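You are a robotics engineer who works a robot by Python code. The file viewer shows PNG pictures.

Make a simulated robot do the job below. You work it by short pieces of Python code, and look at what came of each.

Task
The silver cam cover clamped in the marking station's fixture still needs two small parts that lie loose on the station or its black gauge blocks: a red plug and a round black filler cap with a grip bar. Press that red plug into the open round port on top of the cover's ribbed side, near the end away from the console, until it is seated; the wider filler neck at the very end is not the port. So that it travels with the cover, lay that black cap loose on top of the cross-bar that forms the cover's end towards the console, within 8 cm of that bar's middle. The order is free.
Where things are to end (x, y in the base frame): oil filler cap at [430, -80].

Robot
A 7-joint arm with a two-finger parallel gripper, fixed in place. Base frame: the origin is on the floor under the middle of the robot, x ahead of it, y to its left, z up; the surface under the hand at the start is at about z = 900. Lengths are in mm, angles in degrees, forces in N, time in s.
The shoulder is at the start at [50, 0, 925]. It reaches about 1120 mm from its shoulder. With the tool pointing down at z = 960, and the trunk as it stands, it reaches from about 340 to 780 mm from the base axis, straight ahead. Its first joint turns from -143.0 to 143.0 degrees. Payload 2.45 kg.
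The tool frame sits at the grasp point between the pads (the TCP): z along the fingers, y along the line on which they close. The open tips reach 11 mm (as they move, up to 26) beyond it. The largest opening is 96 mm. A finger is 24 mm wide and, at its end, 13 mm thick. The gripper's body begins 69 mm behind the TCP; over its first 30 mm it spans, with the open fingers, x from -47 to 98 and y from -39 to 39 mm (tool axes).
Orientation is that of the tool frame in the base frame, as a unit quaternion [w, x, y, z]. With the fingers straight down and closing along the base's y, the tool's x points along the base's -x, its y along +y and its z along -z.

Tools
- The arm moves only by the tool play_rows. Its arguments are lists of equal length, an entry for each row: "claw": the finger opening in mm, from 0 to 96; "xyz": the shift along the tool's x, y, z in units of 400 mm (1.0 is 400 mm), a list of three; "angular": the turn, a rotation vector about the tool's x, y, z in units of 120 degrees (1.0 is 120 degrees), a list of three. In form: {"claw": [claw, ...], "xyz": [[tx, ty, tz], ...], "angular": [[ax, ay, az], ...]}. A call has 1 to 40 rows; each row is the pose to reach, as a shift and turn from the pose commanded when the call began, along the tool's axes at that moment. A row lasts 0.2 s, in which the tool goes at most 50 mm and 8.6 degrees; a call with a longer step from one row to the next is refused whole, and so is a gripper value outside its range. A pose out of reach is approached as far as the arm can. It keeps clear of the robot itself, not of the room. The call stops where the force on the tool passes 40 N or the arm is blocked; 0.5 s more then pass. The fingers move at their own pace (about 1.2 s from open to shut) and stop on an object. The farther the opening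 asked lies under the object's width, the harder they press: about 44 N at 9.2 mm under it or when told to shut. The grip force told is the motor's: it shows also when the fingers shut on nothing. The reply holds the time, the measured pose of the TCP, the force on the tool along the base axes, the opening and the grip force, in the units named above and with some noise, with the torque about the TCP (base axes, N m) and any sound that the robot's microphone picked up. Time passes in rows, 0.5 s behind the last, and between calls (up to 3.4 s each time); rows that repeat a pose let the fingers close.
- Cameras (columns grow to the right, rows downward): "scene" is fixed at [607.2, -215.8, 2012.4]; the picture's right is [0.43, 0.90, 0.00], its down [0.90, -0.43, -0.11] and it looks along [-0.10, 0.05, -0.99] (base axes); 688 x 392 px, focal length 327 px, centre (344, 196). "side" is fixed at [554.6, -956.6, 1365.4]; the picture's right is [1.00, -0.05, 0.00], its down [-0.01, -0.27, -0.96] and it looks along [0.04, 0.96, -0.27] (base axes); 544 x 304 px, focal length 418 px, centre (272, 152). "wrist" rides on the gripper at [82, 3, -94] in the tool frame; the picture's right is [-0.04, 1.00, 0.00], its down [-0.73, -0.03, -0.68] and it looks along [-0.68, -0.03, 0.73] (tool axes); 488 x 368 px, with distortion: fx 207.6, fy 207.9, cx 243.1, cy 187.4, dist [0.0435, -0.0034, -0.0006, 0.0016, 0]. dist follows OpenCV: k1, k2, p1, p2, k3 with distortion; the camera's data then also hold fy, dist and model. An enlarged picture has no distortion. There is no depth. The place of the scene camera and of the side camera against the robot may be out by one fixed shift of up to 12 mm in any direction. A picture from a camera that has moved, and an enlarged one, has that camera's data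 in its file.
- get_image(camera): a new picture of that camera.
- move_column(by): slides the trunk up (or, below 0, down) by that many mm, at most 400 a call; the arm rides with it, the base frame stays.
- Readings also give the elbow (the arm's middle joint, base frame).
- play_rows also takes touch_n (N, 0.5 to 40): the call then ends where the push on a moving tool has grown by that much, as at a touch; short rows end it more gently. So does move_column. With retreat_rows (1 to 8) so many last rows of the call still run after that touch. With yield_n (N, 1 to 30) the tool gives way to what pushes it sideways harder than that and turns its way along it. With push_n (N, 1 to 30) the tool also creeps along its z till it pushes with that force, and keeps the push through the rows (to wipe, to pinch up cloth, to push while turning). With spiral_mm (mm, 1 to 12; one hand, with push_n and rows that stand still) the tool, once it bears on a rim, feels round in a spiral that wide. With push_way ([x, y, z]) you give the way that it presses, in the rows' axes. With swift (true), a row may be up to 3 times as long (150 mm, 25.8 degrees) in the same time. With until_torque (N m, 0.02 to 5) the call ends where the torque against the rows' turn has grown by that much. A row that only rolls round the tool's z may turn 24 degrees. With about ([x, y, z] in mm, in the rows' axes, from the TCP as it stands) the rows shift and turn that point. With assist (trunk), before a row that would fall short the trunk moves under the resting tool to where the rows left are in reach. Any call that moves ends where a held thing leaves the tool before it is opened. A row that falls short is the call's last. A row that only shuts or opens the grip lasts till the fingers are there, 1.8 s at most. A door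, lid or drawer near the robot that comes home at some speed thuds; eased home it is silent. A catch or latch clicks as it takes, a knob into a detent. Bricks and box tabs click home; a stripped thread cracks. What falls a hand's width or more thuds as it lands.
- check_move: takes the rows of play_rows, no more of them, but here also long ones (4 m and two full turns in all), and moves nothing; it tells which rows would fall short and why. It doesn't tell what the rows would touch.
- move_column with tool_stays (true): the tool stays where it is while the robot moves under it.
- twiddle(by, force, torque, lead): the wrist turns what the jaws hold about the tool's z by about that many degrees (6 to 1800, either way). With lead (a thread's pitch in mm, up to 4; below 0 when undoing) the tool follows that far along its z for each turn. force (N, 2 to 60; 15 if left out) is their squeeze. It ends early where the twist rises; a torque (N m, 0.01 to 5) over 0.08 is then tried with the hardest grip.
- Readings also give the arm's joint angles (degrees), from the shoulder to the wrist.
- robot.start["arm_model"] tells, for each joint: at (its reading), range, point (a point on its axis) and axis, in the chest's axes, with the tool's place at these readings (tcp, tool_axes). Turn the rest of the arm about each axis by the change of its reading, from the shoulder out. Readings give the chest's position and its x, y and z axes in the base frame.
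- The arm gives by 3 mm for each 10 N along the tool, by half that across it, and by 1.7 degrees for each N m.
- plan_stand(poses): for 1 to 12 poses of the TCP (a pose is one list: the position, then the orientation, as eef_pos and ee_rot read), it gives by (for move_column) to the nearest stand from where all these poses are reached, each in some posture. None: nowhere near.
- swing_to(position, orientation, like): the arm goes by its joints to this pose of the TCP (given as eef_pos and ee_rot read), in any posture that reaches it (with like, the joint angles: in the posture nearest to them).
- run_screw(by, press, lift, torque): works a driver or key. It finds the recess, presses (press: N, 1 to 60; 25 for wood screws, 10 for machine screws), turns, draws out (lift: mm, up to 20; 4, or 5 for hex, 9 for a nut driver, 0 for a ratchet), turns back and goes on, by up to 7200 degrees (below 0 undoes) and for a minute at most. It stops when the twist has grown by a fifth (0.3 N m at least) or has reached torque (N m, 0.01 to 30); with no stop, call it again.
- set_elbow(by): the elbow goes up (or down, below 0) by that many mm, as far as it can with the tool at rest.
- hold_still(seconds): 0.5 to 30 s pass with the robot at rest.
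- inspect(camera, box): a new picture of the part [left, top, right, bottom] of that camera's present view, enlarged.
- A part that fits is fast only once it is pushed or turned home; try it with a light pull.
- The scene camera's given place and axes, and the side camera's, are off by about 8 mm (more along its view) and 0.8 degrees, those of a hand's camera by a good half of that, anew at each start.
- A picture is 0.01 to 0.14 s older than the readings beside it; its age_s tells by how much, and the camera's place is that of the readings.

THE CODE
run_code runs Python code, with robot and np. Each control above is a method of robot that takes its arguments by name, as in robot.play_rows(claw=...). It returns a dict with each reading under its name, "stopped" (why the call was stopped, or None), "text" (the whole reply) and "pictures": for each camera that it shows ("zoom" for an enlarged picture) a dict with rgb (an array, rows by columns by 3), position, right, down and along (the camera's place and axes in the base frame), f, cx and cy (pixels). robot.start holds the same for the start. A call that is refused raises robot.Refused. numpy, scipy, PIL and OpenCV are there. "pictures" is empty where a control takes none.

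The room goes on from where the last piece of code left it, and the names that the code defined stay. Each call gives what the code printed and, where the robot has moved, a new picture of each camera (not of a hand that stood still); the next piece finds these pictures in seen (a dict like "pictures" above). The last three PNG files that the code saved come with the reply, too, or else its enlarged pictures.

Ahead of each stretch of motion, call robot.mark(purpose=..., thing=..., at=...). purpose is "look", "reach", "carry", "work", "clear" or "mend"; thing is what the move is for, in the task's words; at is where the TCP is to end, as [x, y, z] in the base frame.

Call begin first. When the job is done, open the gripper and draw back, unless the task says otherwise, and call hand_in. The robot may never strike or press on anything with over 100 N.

Request:
begin()

```text
The code runs in /workdir/runs/start0.
clock: 0.0
eef_pos: [336.4, -223.7, 1227.1]
ee_rot: [0.0, 0.002, 1.0, 0.0]
contact_force: [0.0, 0.8, 0.5]
wrist_torque: [0.01, -0.02, 0.02]
opening: 96.0
grip_force: 0.1
joint angles: [32.8, 0.0, 3.2, 20.4, -6.4, 32.7, -33.5]
elbow: [142.8, -92.5, 1506.5]
trunk travel left (down, up): [-585.0, 55.0]
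chest position: [0.4, -0.3, 1009.1]
chest axes: [[1.0, -0.0002, 0.0], [0.0002, 1.0, 0.0], [0.0, 0.0, 1.0]]
at 0 s; pictures: scene, wrist, side
```

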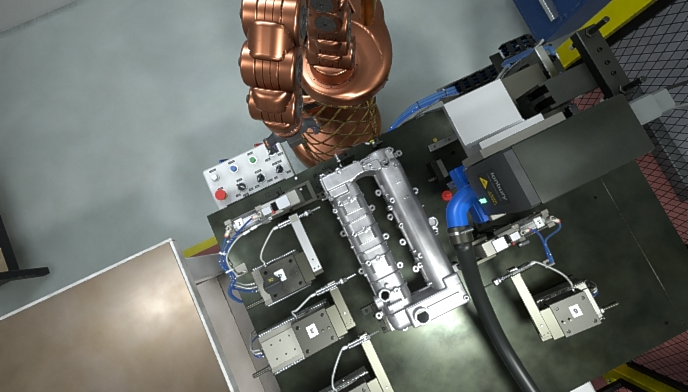

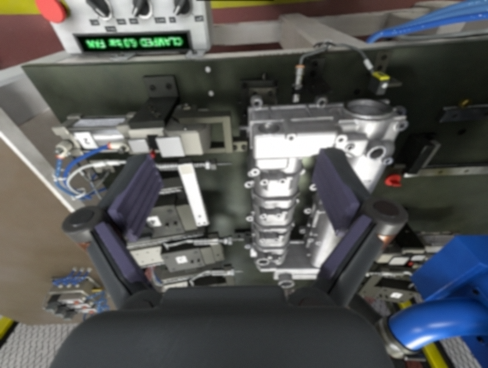

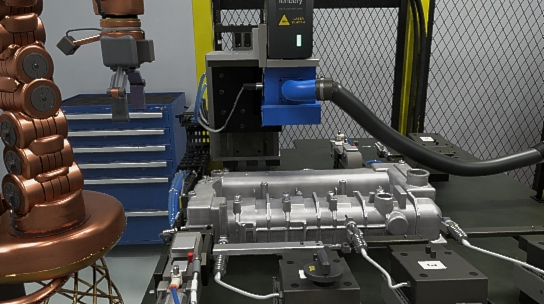

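```python
from PIL import Image
import json
print(robot.start.keys())
print(robot.start['arm_model'])
for k,p in robot.start['pictures'].items():
    print(k,{a:b for a,b in p.items() if a!='rgb'})
def sv(r,name):
    p=r['pictures']; p=p.get('zoom') or list(p.values())[0]
    Image.fromarray(p['rgb']).save(name); print(name,p['rgb'].shape,{a:b for a,b in p.items() if a!='rgb'}); return p
z1=sv(robot.inspect(camera='scene',box=[230,120,500,350]),'a.png')
z2=sv(robot.inspect(camera='side',box=[160,140,460,304]),'b.png')
z3=sv(robot.inspect(camera='wrist',box=[200,60,480,300]),'c.png')
```

```text
dict_keys(['stopped', 'text', 'clock', 'eef_pos', 'ee_rot', 'contact_force', 'wrist_torque', 'opening', 'grip_force', 'joint angles', 'elbow', 'trunk travel left (down, up)', 'chest position', 'chest axes', 'pictures', 'arm_model'])
{'at': [32.78, 0.01, 3.2, 20.45, -6.41, 32.71, -33.54], 'range': [[-141.0, 141.0], [-24.0, 37.0], [-36.0, 36.0], [-17.0, 37.0], [-164.0, 164.0], [-39.0, 39.0], [-172.0, 172.0]], 'point': [[50.0, 0.0, -84.9], [50.0, 0.0, 139.5], [48.0, -3.3, 278.8], [145.0, -95.1, 498.4], [202.4, -133.4, 508.3], [337.4, -223.3, 429.4], [337.5, -223.3, 369.4]], 'axis': [[0.0, 0.0, -1.0], [1.6241, 2.5224, 0.0], [1.6816, -1.0827, -0.0008], [2.1521, 3.3421, 0.4455], [0.8236, -0.5492, 0.1414], [1.6641, 2.4962, 0.0026], [0.0006, 0.0007, -1.0]], 'slides': [False, False, False, False, False, False, False], 'tcp': [337.6, -223.2, 217.8], 'tool_axes': [[-1.0, 0.0026, -0.0006], [0.0026, 1.0, 0.0007], [0.0006, 0.0007, -1.0]]}
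scene {'position': array([ 607.2, -215.8, 2012.4]), 'right': array([0.4328, 0.9015, 0.    ]), 'down': array([ 0.896 , -0.4302, -0.1098]), 'along': array([-0.0989,  0.0475, -0.994 ]), 'f': 327.2, 'cx': 344.0, 'cy': 196.0, 'age_s': 0.025}
wrist {'position': array([ 255.1, -219.9, 1321.1]), 'right': array([4.220e-02, 9.991e-01, 6.000e-04]), 'down': array([ 0.7321, -0.0314,  0.6805]), 'along': array([ 0.6799, -0.0283, -0.7328]), 'f': 207.6, 'cx': 243.1, 'cy': 187.4, 'fy': 207.9, 'dist': array([ 0.0435, -0.0034, -0.0006,  0.0016,  0.    ]), 'model': 'radial', 'age_s': 0.032}
side {'position': array([ 554.6, -956.6, 1365.4]), 'right': array([ 0.999 , -0.0455,  0.    ]), 'down': array([-0.0124, -0.2732, -0.9619]), 'along': array([ 0.0438,  0.9609, -0.2735]), 'f': 417.6, 'cx': 272.0, 'cy': 152.0, 'age_s': 0.036}
a.png (392, 688, 3) {'position': array([ 607.2, -215.8, 2012.4]), 'right': array([0.4328, 0.9015, 0.    ]), 'down': array([ 0.896 , -0.4302, -0.1098]), 'along': array([-0.0989,  0.0475, -0.994 ]), 'f': 557.7, 'cx': 308.2, 'cy': 129.5, 'age_s': 0.025}
b.png (304, 544, 3) {'position': array([ 554.6, -956.6, 1365.4]), 'right': array([ 0.999 , -0.0455,  0.    ]), 'down': array([-0.0124, -0.2732, -0.9619]), 'along': array([ 0.0438,  0.9609, -0.2735]), 'f': 757.3, 'cx': 203.1, 'cy': 28.4, 'age_s': 0.036}
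c.png (372, 488, 3) {'position': array([ 255.1, -219.9, 1321.1]), 'right': array([4.220e-02, 9.991e-01, 6.000e-04]), 'down': array([ 0.7321, -0.0314,  0.6805]), 'along': array([ 0.6799, -0.0283, -0.7328]), 'f': 327.4, 'cx': 113.9, 'cy': 197.1, 'age_s': 0.032}
at 0 s; pictures: a.png, b.png, c.png
```

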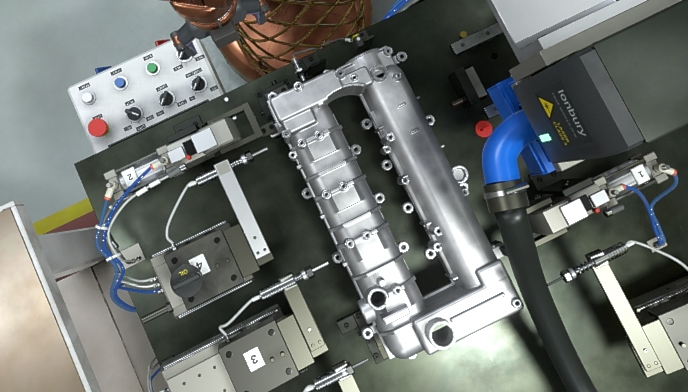

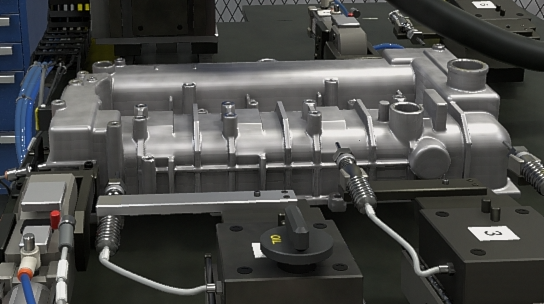

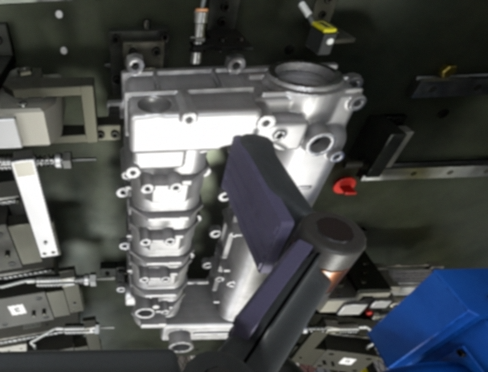

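```python
zs_plug=sv(robot.inspect(camera='scene',box=[415,170,485,220]),'a.png')
zw_plug=sv(robot.inspect(camera='wrist',box=[364,155,424,205]),'b.png')
zs_cap=sv(robot.inspect(camera='scene',box=[240,255,320,305]),'c.png')
```

```text
a.png (392, 688, 3) {'position': array([ 607.2, -215.8, 2012.4]), 'right': array([0.4328, 0.9015, 0.    ]), 'down': array([ 0.896 , -0.4302, -0.1098]), 'along': array([-0.0989,  0.0475, -0.994 ]), 'f': 2565.5, 'cx': -487.0, 'cy': 203.8, 'age_s': 0.025}
b.png (372, 488, 3) {'position': array([ 255.1, -219.9, 1321.1]), 'right': array([4.220e-02, 9.991e-01, 6.000e-04]), 'down': array([ 0.7321, -0.0314,  0.6805]), 'along': array([ 0.6799, -0.0283, -0.7328]), 'f': 1575.4, 'cx': -871.3, 'cy': 240.9, 'age_s': 0.032}
c.png (392, 688, 3) {'position': array([ 607.2, -215.8, 2012.4]), 'right': array([0.4328, 0.9015, 0.    ]), 'down': array([ 0.896 , -0.4302, -0.1098]), 'along': array([-0.0989,  0.0475, -0.994 ]), 'f': 2565.5, 'cx': 845.8, 'cy': -462.6, 'age_s': 0.025}
at 0 s; pictures: a.png, b.png, c.png
```

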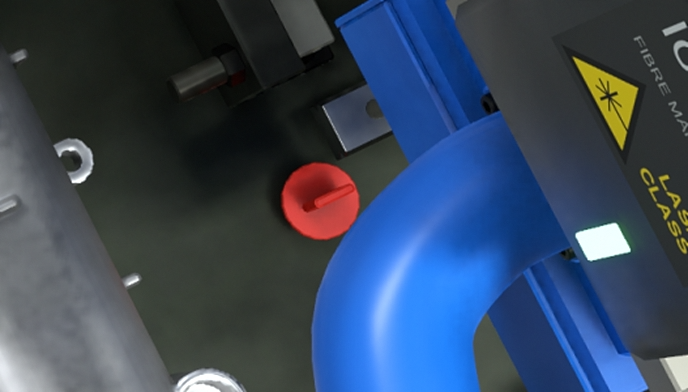

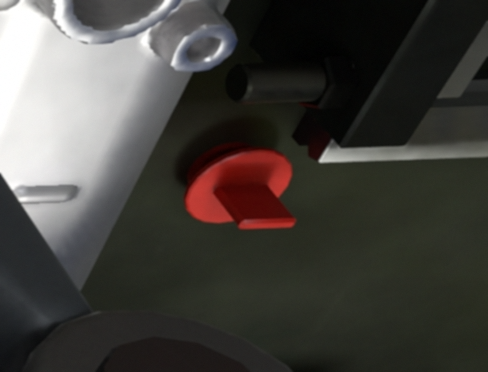

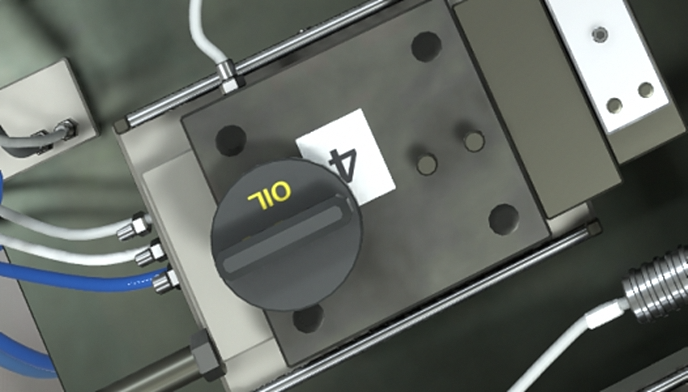

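```python
zd_cap=sv(robot.inspect(camera='side',box=[285,240,365,295]),'a.png')
zd_port=sv(robot.inspect(camera='side',box=[355,165,445,235]),'b.png')
zs_port=sv(robot.inspect(camera='scene',box=[355,270,445,335]),'c.png')
```

```text
a.png (304, 544, 3) {'position': array([ 554.6, -956.6, 1365.4]), 'right': array([ 0.999 , -0.0455,  0.    ]), 'down': array([-0.0124, -0.2732, -0.9619]), 'along': array([ 0.0438,  0.9609, -0.2735]), 'f': 2308.3, 'cx': -20.9, 'cy': -486.4, 'age_s': 0.036}
b.png (304, 544, 3) {'position': array([ 554.6, -956.6, 1365.4]), 'right': array([ 0.999 , -0.0455,  0.    ]), 'down': array([-0.0124, -0.2732, -0.9619]), 'along': array([ 0.0438,  0.9609, -0.2735]), 'f': 1813.6, 'cx': -283.9, 'cy': -56.5, 'age_s': 0.036}
c.png (392, 688, 3) {'position': array([ 607.2, -215.8, 2012.4]), 'right': array([0.4328, 0.9015, 0.    ]), 'down': array([ 0.896 , -0.4302, -0.1098]), 'along': array([-0.0989,  0.0475, -0.994 ]), 'f': 1973.5, 'cx': 6.3, 'cy': -446.3, 'age_s': 0.025}
at 0 s; pictures: a.png, b.png, c.png
```

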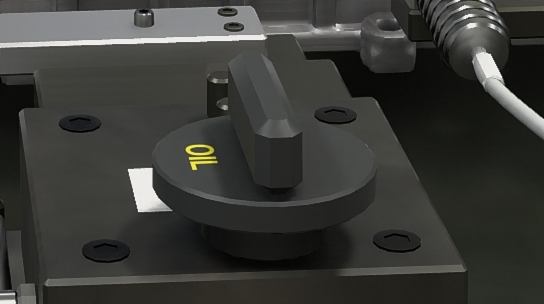

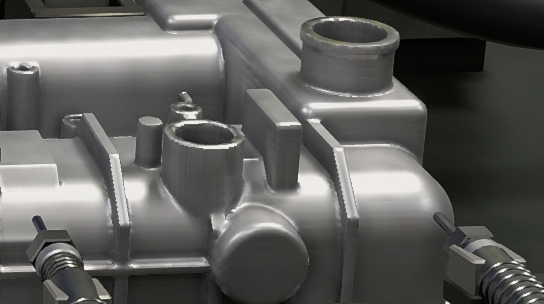

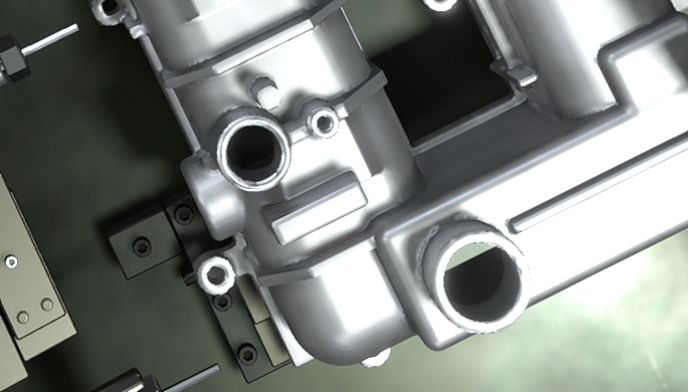

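```python
import cv2
from scipy.spatial.transform import Rotation as Ro
np.set_printoptions(precision=2,suppress=True)
def ray(p,u,v):
    fy=p.get('fy',p['f'])
    if 'dist' in p:
        K=np.array([[p['f'],0,p['cx']],[0,fy,p['cy']],[0,0,1]])
        x,y=cv2.undistortPoints(np.array([[[u,v]]],float),K,np.array(p['dist']))[0,0]
    else: x=(u-p['cx'])/p['f']; y=(v-p['cy'])/fy
    d=p['along']+x*p['right']+y*p['down']; return np.array(p['position'],float),d/np.linalg.norm(d)
def tri(*obs):
    A=np.zeros((3,3));b=np.zeros(3);rs=[ray(*o) for o in obs]
    for o,d in rs:
        M=np.eye(3)-np.outer(d,d);A+=M;b+=M@o
    X=np.linalg.solve(A,b); return X,np.array([np.linalg.norm(np.cross(X-o,d)) for o,d in rs])
def atz(p,u,v,z):
    o,d=ray(p,u,v); return o+d*(z-o[2])/d[2]
def proj(p,X):
    d=np.array(X,float)-p['position']; x=d@p['right']/(d@p['along']); y=d@p['down']/(d@p['along'])
    if 'dist' in p:
        k1,k2,p1,p2,k3=p['dist']; r2=x*x+y*y; k=1+k1*r2+k2*r2*r2+k3*r2**3
        x,y=x*k+2*p1*x*y+p2*(r2+2*x*x), y*k+p1*(r2+2*y*y)+2*p2*x*y
    return np.array([p['cx']+p['f']*x,p['cy']+p.get('fy',p['f'])*y])
print('port',tri((zd_port,204,133),(zs_port,253,153)))
print('neck',tri((zd_port,350,32),(zs_port,483,286)))
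print('cap disc',tri((zd_cap,264,161),(zs_cap,286,235)))
print('cap bar near top',tri((zd_cap,278,121),(zs_cap,226,267)))
print('cap bar far top',tri((zd_cap,250,54),(zs_cap,341,212)))
print('block screws',tri((zd_cap,106,250),(zs_cap,231,140)),tri((zd_cap,396,241),(zs_cap,307,317)),tri((zd_cap,80,123),(zs_cap,426,46)),tri((zd_cap,335,115),(zs_cap,503,219)))
print('plug disc',tri((zw_plug,240,186),(zs_plug,321,201)))
print('plug tab top',tri((zw_plug,240,225),(zs_plug,316,204)),tri((zw_plug,295,223),(zs_plug,354,187)))
S0=robot.start['pictures']
zd_head=sv(robot.inspect(camera='side',box=[190,0,400,190]),'a.png')
zs_head=sv(robot.inspect(camera='scene',box=[400,100,570,260]),'b.png')
zs_bar=sv(robot.inspect(camera='scene',box=[305,135,425,215]),'c.png')
```

```text
port (array([ 817.12, -187.66, 1053.09]), array([2.33, 2.33]))
neck (array([ 909.84, -119.71, 1078.01]), array([2.67, 2.67]))
cap disc (array([ 650.31, -462.81, 1060.09]), array([3.71, 3.71]))
cap bar near top (array([ 650.02, -480.83, 1081.72]), array([3.84, 3.84]))
cap bar far top (array([ 650.55, -437.85, 1075.28]), array([3.9, 3.9]))
block screws (array([ 611.01, -471.87, 1042.4 ]), array([3.67, 3.67])) (array([ 681.44, -472.22, 1043.14]), array([3.62, 3.62])) (array([ 611.42, -394.54, 1031.01]), array([3.44, 3.44])) (array([ 681.85, -394.69, 1031.81]), array([3.32, 3.32]))
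plug disc (array([646.36, 162.47, 889.97]), array([3.84, 3.84]))
plug tab top (array([646.12, 152.59, 910.47]), array([3.3, 3.3])) (array([646.4 , 171.3 , 910.21]), array([3.75, 3.75]))
a.png (304, 544, 3) {'position': array([ 554.6, -956.6, 1365.4]), 'right': array([ 1.  , -0.05,  0.  ]), 'down': array([-0.01, -0.27, -0.96]), 'along': array([ 0.04,  0.96, -0.27]), 'f': 668.2, 'cx': 235.2, 'cy': 243.2, 'age_s': 0.036}
b.png (392, 688, 3) {'position': array([ 607.2, -215.8, 2012.4]), 'right': array([0.43, 0.9 , 0.  ]), 'down': array([ 0.9 , -0.43, -0.11]), 'along': array([-0.1 ,  0.05, -0.99]), 'f': 801.7, 'cx': -1.5, 'cy': 235.2, 'age_s': 0.025}
c.png (392, 688, 3) {'position': array([ 607.2, -215.8, 2012.4]), 'right': array([0.43, 0.9 , 0.  ]), 'down': array([ 0.9 , -0.43, -0.11]), 'along': array([-0.1 ,  0.05, -0.99]), 'f': 1603.4, 'cx': 241.1, 'cy': 298.9, 'age_s': 0.025}
at 0 s; pictures: a.png, b.png, c.png
```

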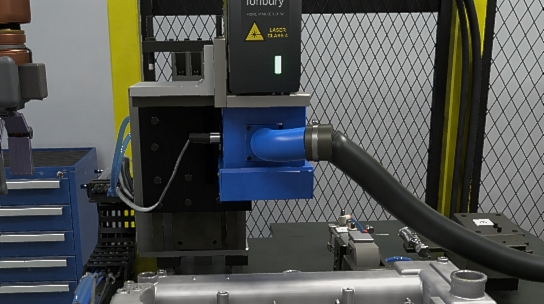

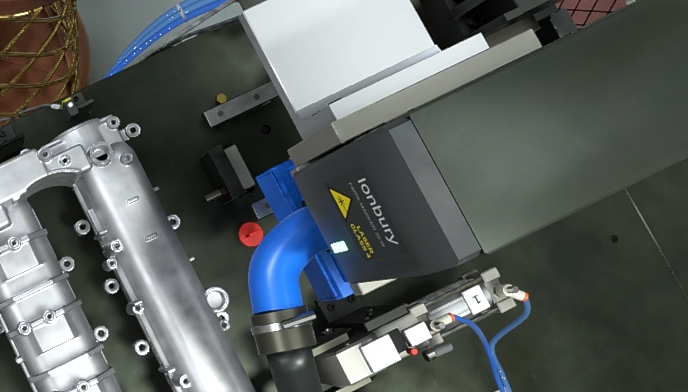

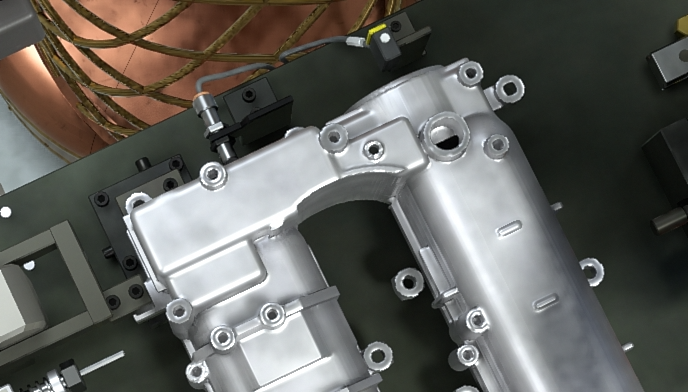

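```python
print('led',tri((zd_head,278,65),(zs_head,338,246)))
print('warn',tri((zd_head,254,33),(zs_head,340,201)))
print('hood TL',tri((zd_head,219,173),(zs_head,256,177)))
print('hood TR',tri((zd_head,314,171),(zs_head,319,302)))
print('clamp',tri((zd_head,318,142),(zs_head,283,330)))
a=sv(robot.inspect(camera='side',box=[240,50,370,140]),'a.png')
zd_bar=sv(robot.inspect(camera='side',box=[170,160,290,245]),'b.png')
zw_bar=sv(robot.inspect(camera='wrist',box=[235,80,415,190]),'c.png')
zd_hood=a
```

```text
led (array([ 668.21,   66.81, 1348.71]), array([3.3, 3.3]))
warn (array([ 632.74,   65.71, 1393.91]), array([4., 4.]))
hood TL (array([ 581.48,   94.45, 1182.26]), array([4.73, 4.73]))
hood TR (array([ 728.91,   91.14, 1185.11]), array([0.99, 0.99]))
clamp (array([ 726.24,   27.65, 1239.55]), array([4.25, 4.25]))
a.png (304, 544, 3) {'position': array([ 554.6, -956.6, 1365.4]), 'right': array([ 1.  , -0.05,  0.  ]), 'down': array([-0.01, -0.27, -0.96]), 'along': array([ 0.04,  0.96, -0.27]), 'f': 1410.6, 'cx': 160.5, 'cy': 344.5, 'age_s': 0.036}
b.png (304, 544, 3) {'position': array([ 554.6, -956.6, 1365.4]), 'right': array([ 1.  , -0.05,  0.  ]), 'down': array([-0.01, -0.27, -0.96]), 'along': array([ 0.04,  0.96, -0.27]), 'f': 1493.6, 'cx': 422.2, 'cy': -28.6, 'age_s': 0.036}
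c.png (372, 488, 3) {'position': array([ 255.1, -219.9, 1321.1]), 'right': array([0.04, 1.  , 0.  ]), 'down': array([ 0.73, -0.03,  0.68]), 'along': array([ 0.68, -0.03, -0.73]), 'f': 579.2, 'cx': 22.5, 'cy': 330.3, 'age_s': 0.032}
at 0 s; pictures: a.png, b.png, c.png
```

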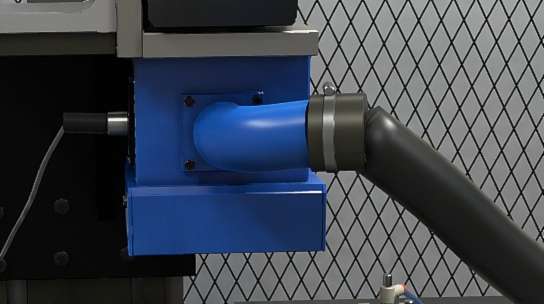

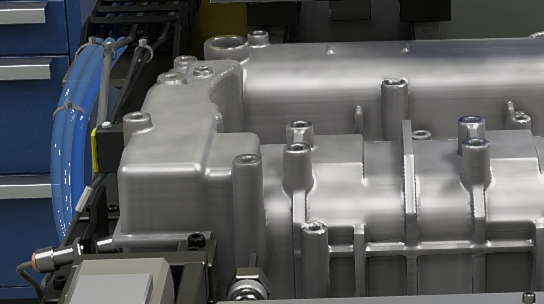

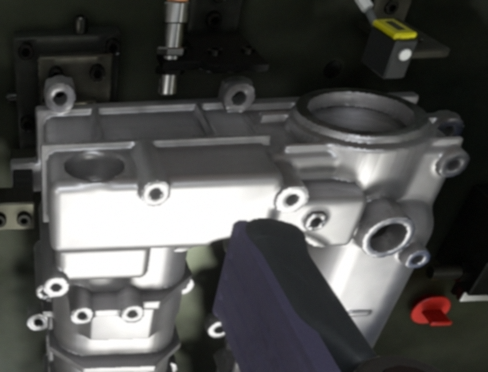

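```python
cs=dict(A=(213,176),B=(333,138),C=(374,150),D=(445,134),E=(497,144),F=(179,312),G=(222,338),H=(272,314))
cw=dict(A=(154,192),B=(291,198),C=(316,219),D=(388,235),E=(416,259),F=(55,287),G=(83,316),H=(133,313))
cd=dict(A=(137,118),B=(172,77),C=(203,71),D=(226,42),E=(258,33),F=(247,159),G=(297,147),H=(300,124))
for k in cs:
    print(k,tri((zs_bar,*cs[k]),(zw_bar,*cw[k]),(zd_bar,*cd[k])),'sw',tri((zs_bar,*cs[k]),(zw_bar,*cw[k]))[0],'sd',tri((zs_bar,*cs[k]),(zd_bar,*cd[k]))[0],'wd',tri((zd_bar,*cd[k]),(zw_bar,*cw[k]))[0])
print('corner',tri((zs_bar,135,212),(zw_bar,52,186),(zd_bar,122,166)))
print('corner2',tri((zs_bar,163,272),(zw_bar,54,246),(zd_bar,200,164)))
zd_hand=sv(robot.inspect(camera='side',box=[40,0,190,130]),'a.png')
zs_hand=sv(robot.inspect(camera='scene',box=[220,60,360,180]),'b.png')
zw0=sv(robot.inspect(camera='wrist',box=[0,0,488,368]),'c.png')
```

```text
A (array([ 426.83, -151.93, 1043.21]), array([ 8.  , 10.73,  7.66])) sw [ 430.17 -150.15 1016.7 ] sd [ 432.31 -153.04 1051.28] wd [ 421.63 -153.12 1046.6 ]
B (array([ 437.06,  -73.91, 1038.9 ]), array([ 7.64, 11.27,  8.52])) sw [ 439.69  -69.26 1014.19] sd [ 442.75  -76.37 1048.26] wd [ 432.15  -75.55 1042.07]
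C (array([ 454.27,  -53.49, 1034.93]), array([ 7.62, 11.42,  8.85])) sw [ 457.21  -48.49 1011.01] sd [ 459.83  -56.43 1044.84] wd [ 449.32  -55.1  1037.96]
D (array([ 465.13,   -9.78, 1038.98]), array([ 7.4 , 11.86,  9.51])) sw [ 467.66   -3.87 1016.38] sd [ 470.77  -13.71 1049.78] wd [ 460.42  -11.21 1041.64]
E (array([ 484.97,   16.65, 1036.32]), array([ 6.74, 11.47,  9.44])) sw [ 487.74   22.68 1015.23] sd [ 489.98   12.84 1047.08] wd [ 480.43   14.57 1038.97]
F (array([ 493.65, -206.34, 1039.42]), array([ 7.57, 10.44,  7.86])) sw [ 498.8  -207.46 1016.76] sd [ 498.23 -207.14 1047.92] wd [ 488.2  -206.49 1042.15]
G (array([ 519.87, -188.62, 1038.38]), array([ 7.13, 10.2 ,  8.03])) sw [ 525.1  -189.17 1017.37] sd [ 524.09 -190.4  1047.51] wd [ 514.74 -188.17 1040.6 ]
H (array([ 519.9 , -154.95, 1037.95]), array([ 6.96, 10.93,  8.68])) sw [ 524.89 -154.35 1016.16] sd [ 524.35 -156.85 1047.73] wd [ 514.85 -155.11 1040.29]
corner (array([ 425.08, -205.86, 1036.79]), array([ 8.18, 11.78,  7.7 ]))
corner2 (array([ 466.58, -205.4 , 1035.91]), array([ 7.67, 12.2 ,  8.7 ]))
a.png (304, 544, 3) {'position': array([ 554.6, -956.6, 1365.4]), 'right': array([ 1.  , -0.05,  0.  ]), 'down': array([-0.01, -0.27, -0.96]), 'along': array([ 0.04,  0.96, -0.27]), 'f': 976.6, 'cx': 636.1, 'cy': 355.4, 'age_s': 0.036}
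b.png (392, 688, 3) {'position': array([ 607.2, -215.8, 2012.4]), 'right': array([0.43, 0.9 , 0.  ]), 'down': array([ 0.9 , -0.43, -0.11]), 'along': array([-0.1 ,  0.05, -0.99]), 'f': 1069.0, 'cx': 520.4, 'cy': 444.3, 'age_s': 0.025}
c.png (372, 488, 3) {'position': array([ 255.1, -219.9, 1321.1]), 'right': array([0.04, 1.  , 0.  ]), 'down': array([ 0.73, -0.03,  0.68]), 'along': array([ 0.68, -0.03, -0.73]), 'f': 216.9, 'cx': 244.2, 'cy': 189.0, 'age_s': 0.032}
at 0 s; pictures: a.png, b.png, c.png
```

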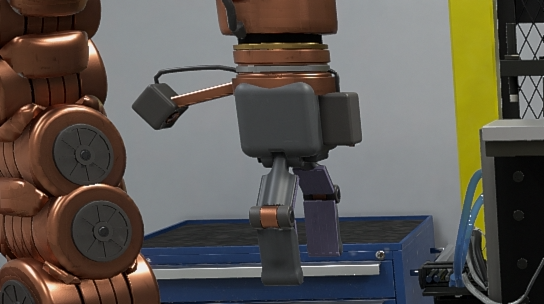

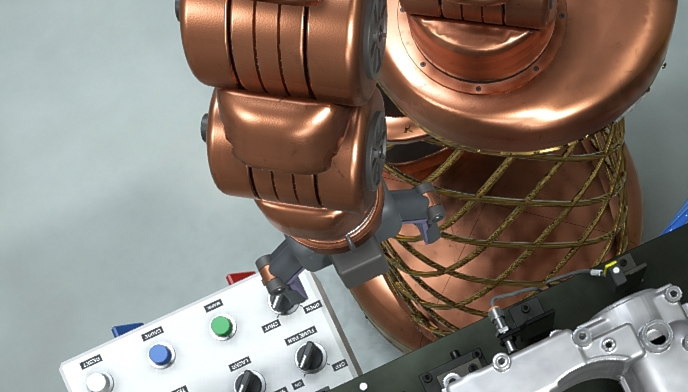

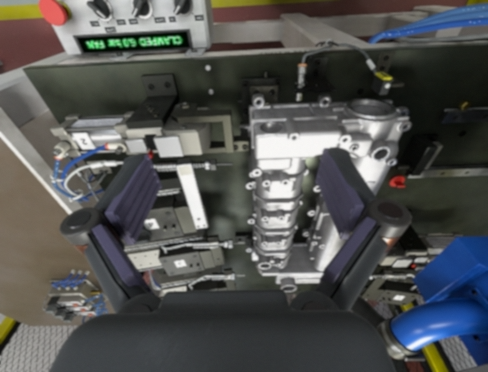

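```python
import time
SZ=dict(scene=(688,392),side=(544,304),wrist=(488,368))
def mosaic(cam,n=4,k=4):
    W,H=SZ[cam]; r0=robot.get_image(camera=cam); p0=r0['pictures'][cam]
    f=p0['f']*k; cx=p0['cx']*k; cy=p0['cy']*k
    acc=np.zeros((H*k,W*k,3),np.float32); wt=np.zeros((H*k,W*k),np.float32); P=[];Rr=[]
    for i in range(n):
        for j in range(n):
            box=[max(0,i*W/n-3),max(0,j*H/n-3),min(W,(i+1)*W/n+3),min(H,(j+1)*H/n+3)]
            r=robot.inspect(camera=cam,box=[int(b) for b in box]); p=r['pictures']['zoom']; s=f/p['f']
            M=np.array([[s,0,cx-0.5+s*(0.5-p['cx'])],[0,s,cy-0.5+s*(0.5-p['cy'])]])
            h,w=p['rgb'].shape[:2]
            m=np.minimum.outer(np.minimum(np.arange(h),np.arange(h)[::-1]),np.minimum(np.arange(w),np.arange(w)[::-1])).clip(0,12).astype(np.float32)+1e-3
            mm=cv2.warpAffine(m,M,(W*k,H*k)); acc+=cv2.warpAffine(p['rgb'].astype(np.float32),M,(W*k,H*k),flags=cv2.INTER_CUBIC,borderMode=cv2.BORDER_REPLICATE)*mm[...,None]; wt+=mm
            P.append(p['position']);Rr.append([p['right'],p['down'],p['along']])
    Rm=np.mean(Rr,0)
    out=dict(rgb=(acc/np.maximum(wt,1e-6)[...,None]).clip(0,255).astype(np.uint8),position=np.mean(P,0),right=Rm[0],down=Rm[1],along=Rm[2],f=f,cx=cx,cy=cy,cam=cam)
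    print(cam,'pos std',np.std(P,0),list(r0.keys()))
    return out
t=time.time()
MS=mosaic('scene');MD=mosaic('side');MW0=mosaic('wrist')
print(time.time()-t)
def crop(m,box,name,s=1,grid=0):
    im=m['rgb'][box[1]:box[3],box[0]:box[2]]
    im=cv2.resize(im,None,fx=s,fy=s,interpolation=cv2.INTER_CUBIC if s>1 else cv2.INTER_AREA)
    Image.fromarray(im).save(name)
    q=dict(m);q.update(rgb=im,f=m['f']*s,cx=(m['cx']-box[0])*s,cy=(m['cy']-box[1])*s);return q
cS=crop(MS,[800,300,2300,1400],'a.png');cD=crop(MD,[400,200,1900,1216],'b.png');cW=crop(MW0,[200,100,1952,1300],'c.png')
```

```text
scene pos std [0. 0. 0.] ['stopped', 'text', 'taken', 'pictures']
side pos std [0. 0. 0.] ['stopped', 'text', 'taken', 'pictures']
wrist pos std [0. 0. 0.] ['stopped', 'text', 'taken', 'pictures']
33.81286287307739
at 0 s; pictures: a.png, b.png, c.png
```

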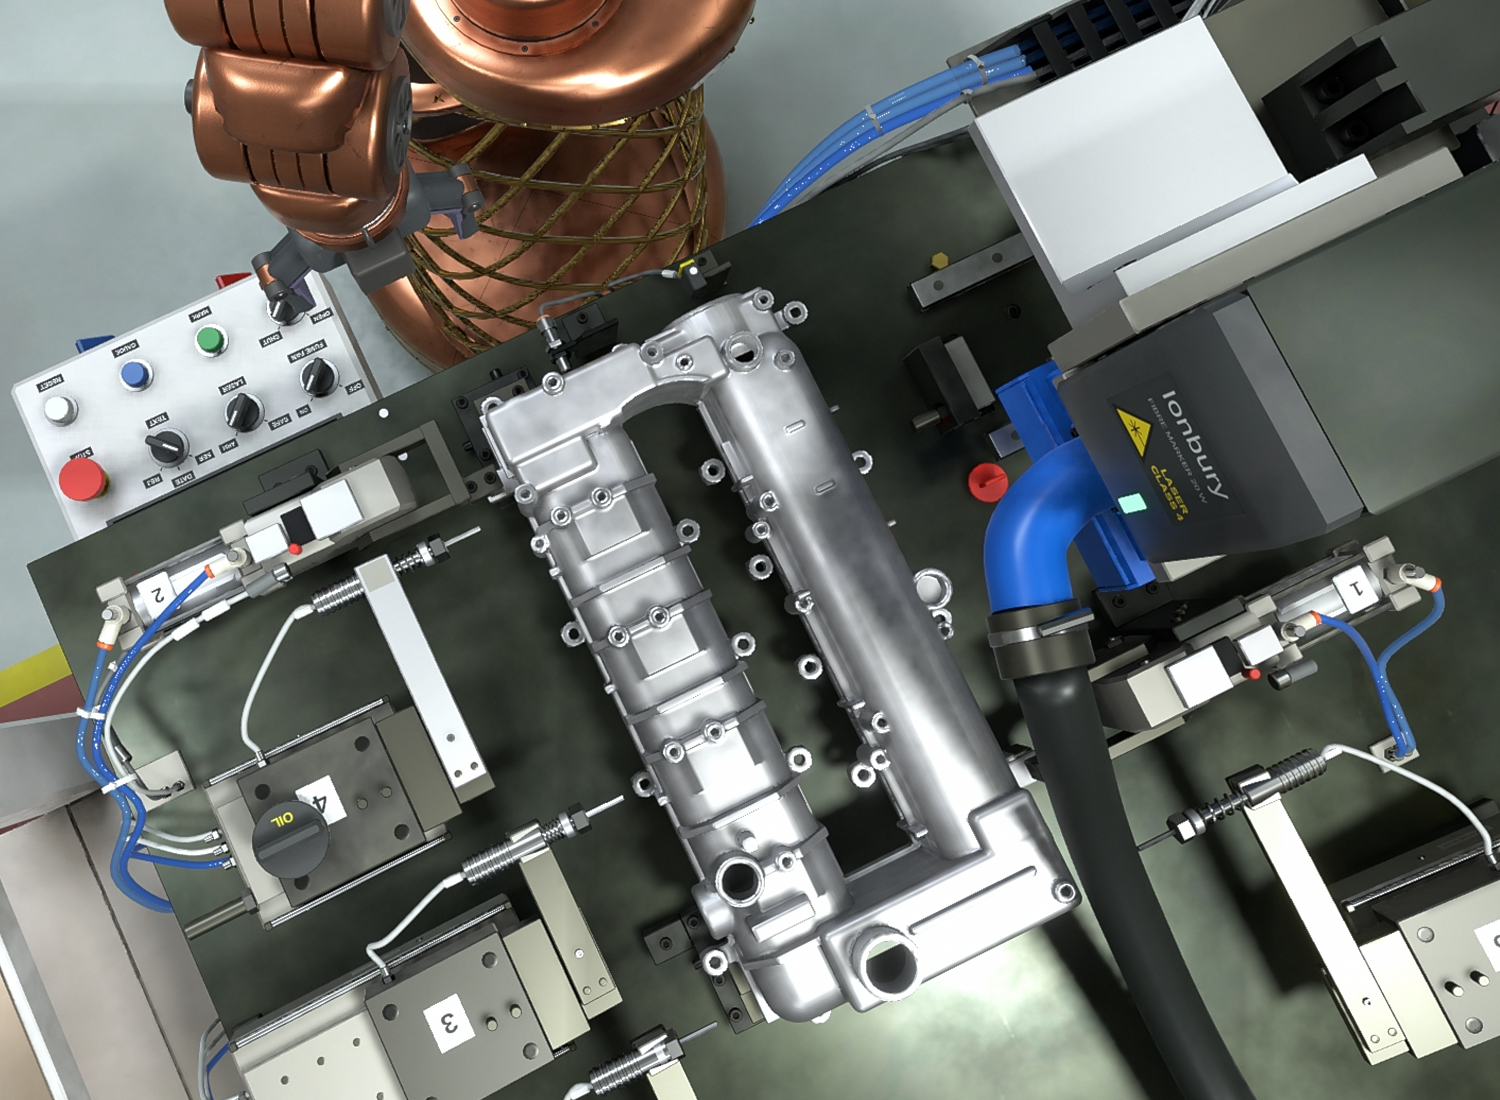

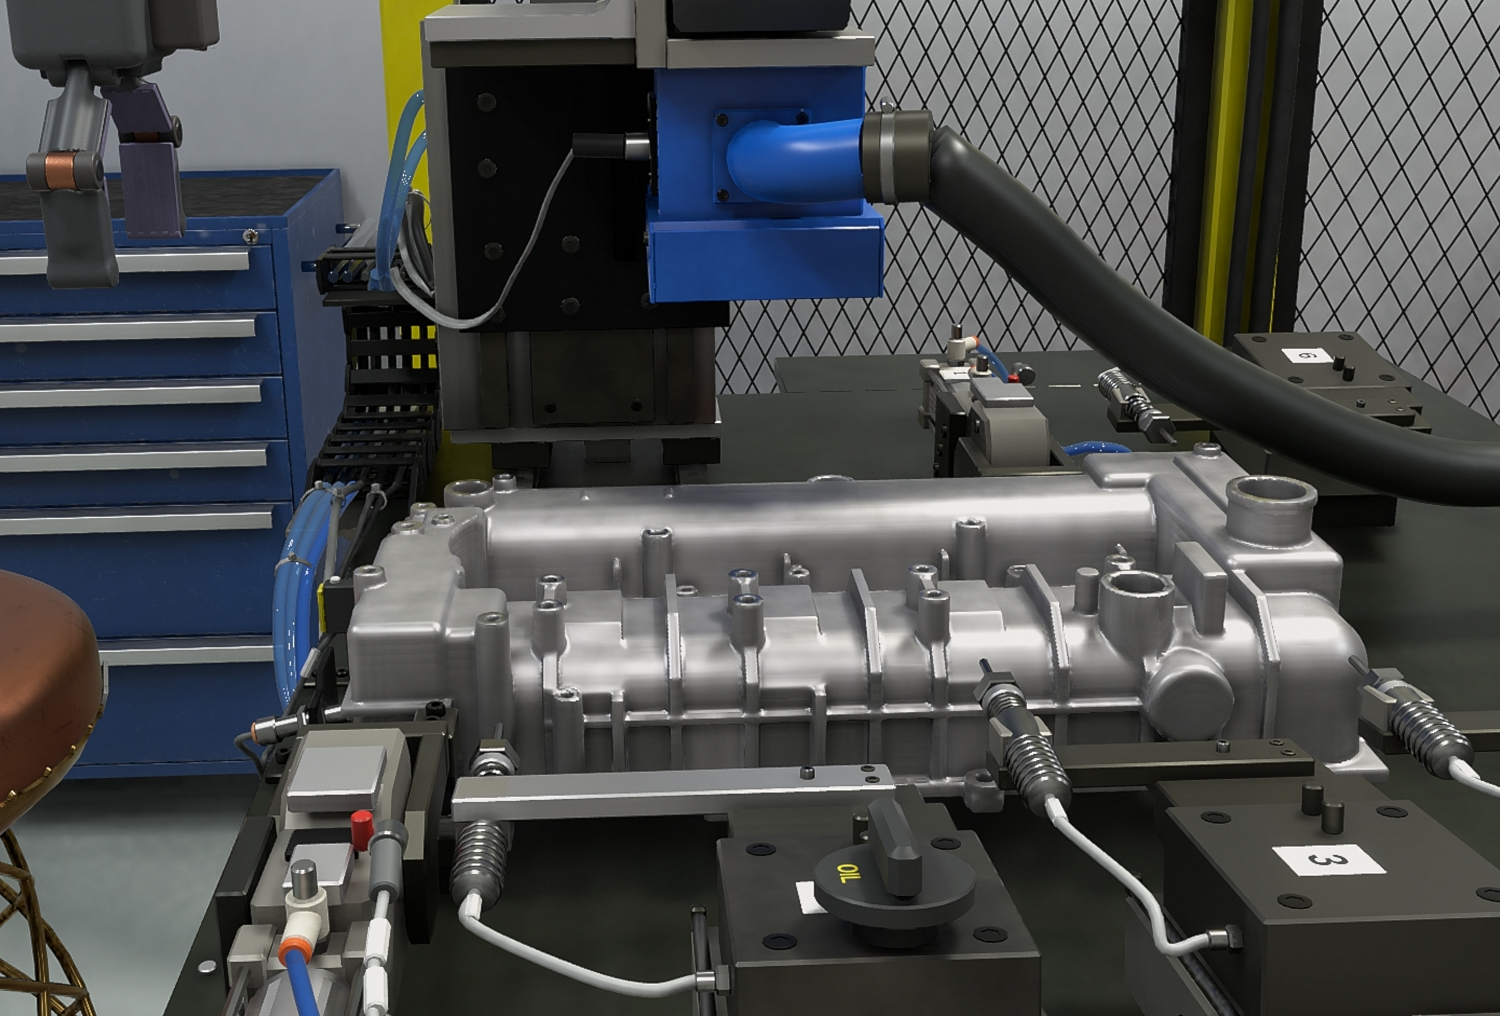

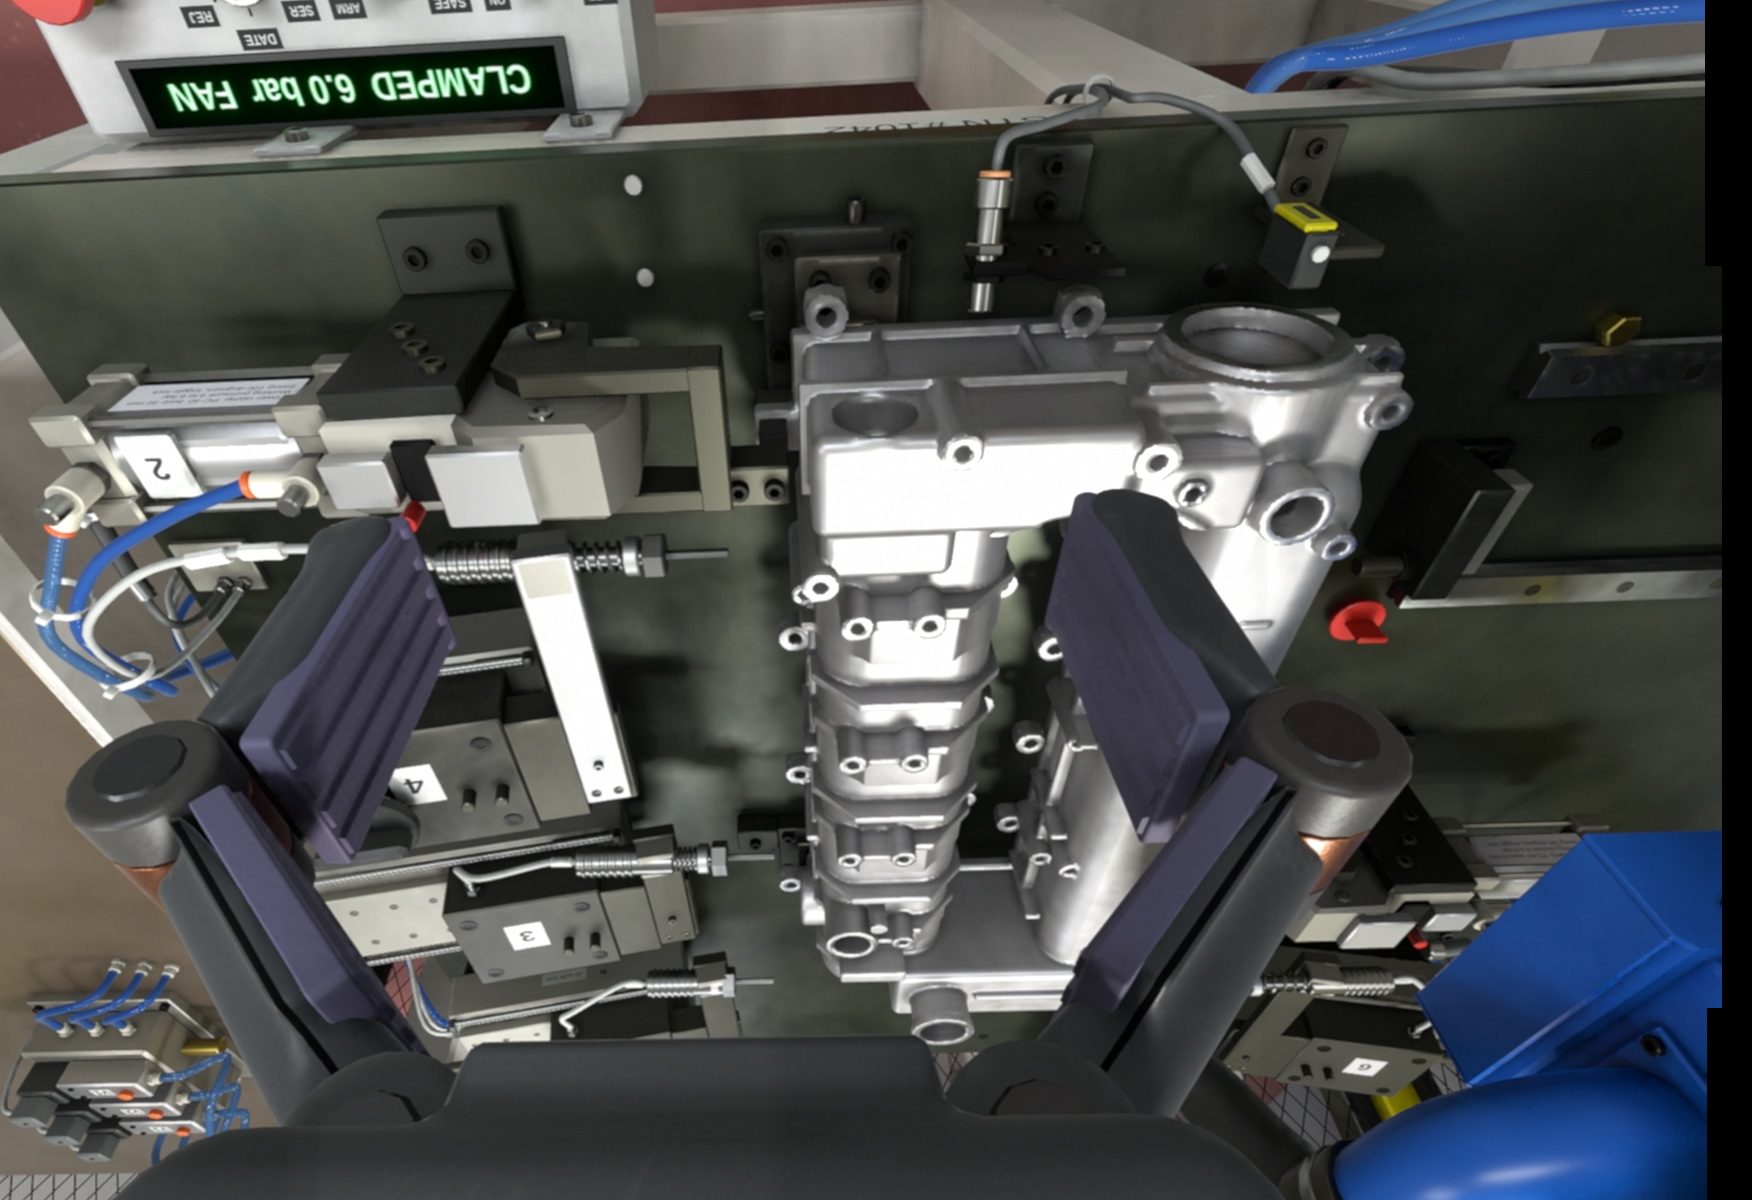

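```python
from scipy.optimize import least_squares
N=None
T={'A':[(553,383),(369,571),(963,453)],'B':[(652,352),(406,526),(1157,461)],'C':[(684,361),(442,519),(1193,492)],
'D':[(743,350),(467,487),(1295,514)],'E':[(785,357),(504,477),(1334,547)],'F':[(525,494),(492,618),(821,587)],
'G':[(561,516),(549,605),(857,628)],'H':[(601,496),(552,579),(930,625)],'I':[(618,636),(748,599),(852,764)],
'J':[(659,616),(742,574),(914,762)],'K':[(673,751),(934,594),(849,861)],'L':[(714,732),(923,569),(904,859)],
'port':[(740,881),(1137,583),(851,944)],'neck':[(888,966),(1271,489),(942,1029)],'M':[(785,861),(1117,558),(902,943)],
'lab3':[(448,1022),(1329,860),(527,936)],'s31':[(391,1011),(1295,901),(469,926)],'s32':[(489,959),(1216,818),(582,906)],'s33':[(531,1051),(1390,812),(598,955)],
's41':[(262,792),(779,941),N],'s42':[(362,744),(761,849),(481,744)],'s43':[(402,832),(945,843),(513,819)],'s44':[(302,883),(990,934),N],
'pin4':[(450,737),(808,768),(598,765)],'a41':[(458,773),(872,779),(597,793)],'a42':[(474,766),(868,768),(618,789)],
'dot1':[(383,413),N,(633,185)],'dot2':[(403,457),N,(644,277)],'sens':[(693,271),(335,579),(1321,254)],
'plug':[(989,482),N,(1358,621)],'brass':[(939,260),N,(1623,331)],'r1':[(939,289),N,(1582,375)],'r2':[(997,257),N,(1695,370)],
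'lab6':[N,(1307,355),(1364,1068)],'red1':[(1254,675),(1014,377),(1421,946)],'pl1':[(1199,678),(1001,385),(1375,935)],'pl2':[(331,506),(337,766),(484,490)]}
OBS=[]
for k,v in T.items():
    for p,uv in zip((cS,cD,cW),v):
        if uv: OBS.append((k,p,uv))
for nm in ['zs_plug','zs_cap','zs_port','zs_head','zs_bar','zs_hand']: globals()[nm]['cam']='scene'
for nm in ['zd_cap','zd_port','zd_head','zd_bar','zd_hand','zd_hood']: globals()[nm]['cam']='side'
for nm in ['zw_plug','zw_bar']: globals()[nm]['cam']='wrist'
CAL={c:np.zeros(6) for c in SZ}
def cor(p,cal=None):
    c=(cal or CAL)[p['cam']]; Rm=np.array([p['right'],p['down'],p['along']]).T
    R2=Rm@Ro.from_rotvec(np.radians(c[3:])).as_matrix(); q=dict(p)
    q.update(position=p['position']+Rm@c[:3],right=R2[:,0],down=R2[:,1],along=R2[:,2]); return q
KNOWN=[(np.array([336.4,-223.7+48,1216.1]),cD,(157,238),4.0),(np.array([336.4,-223.7-48-10,1216.1]),cD,(83,287),4.0)]
def BA(verbose=True,extra=None):
    names=sorted({o[0] for o in OBS if sum(1 for q in OBS if q[0]==o[0])>1})
    X0=np.array([tri(*[(cor(p),*uv) for k,p,uv in OBS if k==n])[0] for n in names])
    ix={n:i for i,n in enumerate(names)}
    ob=[o for o in OBS if o[0] in ix]
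    def res(x):
        cal=dict(scene=x[0:6],side=x[6:12],wrist=x[12:18]); X=x[18:].reshape(-1,3); cache={}; r=[]
        def C(p):
            if id(p) not in cache: cache[id(p)]=cor(p,cal)
            return cache[id(p)]
        for k,p,uv in ob: r+=list((proj(C(p),X[ix[k]])-uv)/1.2)
        for P,p,uv,s in KNOWN: r+=list((proj(C(p),P)-uv)/s)
        r+=list(x[0:6]/[8,8,11,.6,.6,.6])+list(x[6:12]/[8,8,11,.6,.6,.6])+list(x[12:18]/[2.5,2.5,4,.35,.35,.35])
        if extra: r+=list(extra(lambda n:X[ix[n]],cal))
        return np.array(r)
    s=least_squares(res,np.r_[CAL['scene'],CAL['side'],CAL['wrist'],X0.ravel()],loss='soft_l1',f_scale=2)
    x=s.x; CAL.update(scene=x[0:6],side=x[6:12],wrist=x[12:18]); X=x[18:].reshape(-1,3)
    sd=np.sqrt(np.diag(np.linalg.inv(s.jac.T@s.jac)))
    rr=s.fun[:2*len(ob)].reshape(-1,2)*1.2
    print(CAL,'sd',sd[:18],'rms',rr.std())
    for o,e in zip(ob,rr):
        if np.linalg.norm(e)>3.5: print('outlier',o[0],o[1]['cam'],o[2],e)
    if verbose:
        for n in names: print(n,X[ix[n]],sd[18:].reshape(-1,3)[ix[n]])
    return {n:X[ix[n]] for n in names}
PT=BA()
```

```text
{'scene': array([-4.78, -6.17,  2.52,  0.18, -0.05, -0.23]), 'side': array([ 2.98,  5.18, -2.87, -0.69, -0.46,  0.42]), 'wrist': array([ 0.85,  1.25,  1.19, -0.15, -0.04,  0.11])} sd [4.62 4.55 7.46 0.28 0.28 0.25 4.07 3.6  7.04 0.26 0.26 0.28 2.33 1.5
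 1.77 0.27 0.26 0.25] rms 0.6789316775131989
A [ 422.22 -152.87 1036.65] [1.91 3.   2.42]
B [ 431.85  -75.01 1031.98] [2.07 3.38 2.57]
C [ 449.1   -54.81 1028.48] [2.18 3.51 2.65]
D [ 459.98  -11.01 1031.78] [2.3  3.78 2.71]
E [ 479.91   14.78 1028.87] [2.46 3.97 2.81]
F [ 489.04 -207.51 1032.43] [2.19 2.95 2.51]
G [ 515.73 -190.53 1031.05] [2.36 3.03 2.58]
H [ 515.55 -156.67 1030.97] [2.39 3.12 2.61]
I [ 614.86 -190.73 1031.71] [3.05 3.21 2.82]
J [ 614.48 -156.91 1031.53] [3.07 3.3  2.83]
K [ 708.31 -190.73 1032.35] [3.79 3.42 3.09]
L [ 708.72 -156.81 1031.93] [3.81 3.51 3.11]
M [ 812.81 -151.32 1033.43] [4.71 3.79 3.46]
a41 [ 655.57 -342.05 1014.49] [3.38 3.31 3.06]
a42 [ 655.73 -329.4  1012.45] [3.38 3.29 3.07]
brass [444.53 203.92 904.77] [3.1  5.69 4.44]
dot1 [ 358.03 -287.    897.55] [2.19 3.13 4.7 ]
dot2 [ 399.57 -288.24  894.92] [2.29 3.16 4.53]
lab3 [ 814.32 -422.72 1020.52] [4.74 3.91 3.57]
lab6 [1094.68  297.22 1021.06] [7.92 7.41 5.33]
neck [ 904.05 -118.93 1057.59] [5.52 4.12 3.72]
pin4 [ 629.04 -335.87 1016.48] [3.17 3.24 2.98]
pl1 [ 826.22  184.64 1030.65] [5.25 5.77 4.22]
pl2 [ 435.34 -344.33 1028.52] [1.96 2.9  2.49]
plug [634.96 153.01 906.9 ] [3.97 5.42 4.57]
port [ 812.08 -187.33 1033.99] [4.68 3.7  3.43]
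r1 [465.39 192.56 909.45] [3.15 5.61 4.44]
r2 [464.35 248.15 910.79] [3.27 6.05 4.46]
red1 [ 843.63  224.38 1028.41] [5.46 6.1  4.26]
s31 [ 788.04 -456.03 1025.71] [4.53 3.96 3.48]
s32 [ 787.91 -378.16 1012.91] [4.49 3.72 3.49]
s33 [ 858.43 -378.66 1013.77] [5.12 3.94 3.73]
s41 [ 604.41 -476.03 1029.67] [3.08 3.69 3.01]
s42 [ 604.88 -397.51 1016.96] [3.02 3.34 2.96]
s43 [ 675.78 -397.5  1017.17] [3.57 3.49 3.14]
s44 [ 675.89 -475.82 1029.67] [3.62 3.83 3.18]
sens [376.47  -6.04 973.14] [2.21 3.88 3.12]
at 0 s; pictures: none, as the robot has not moved
```

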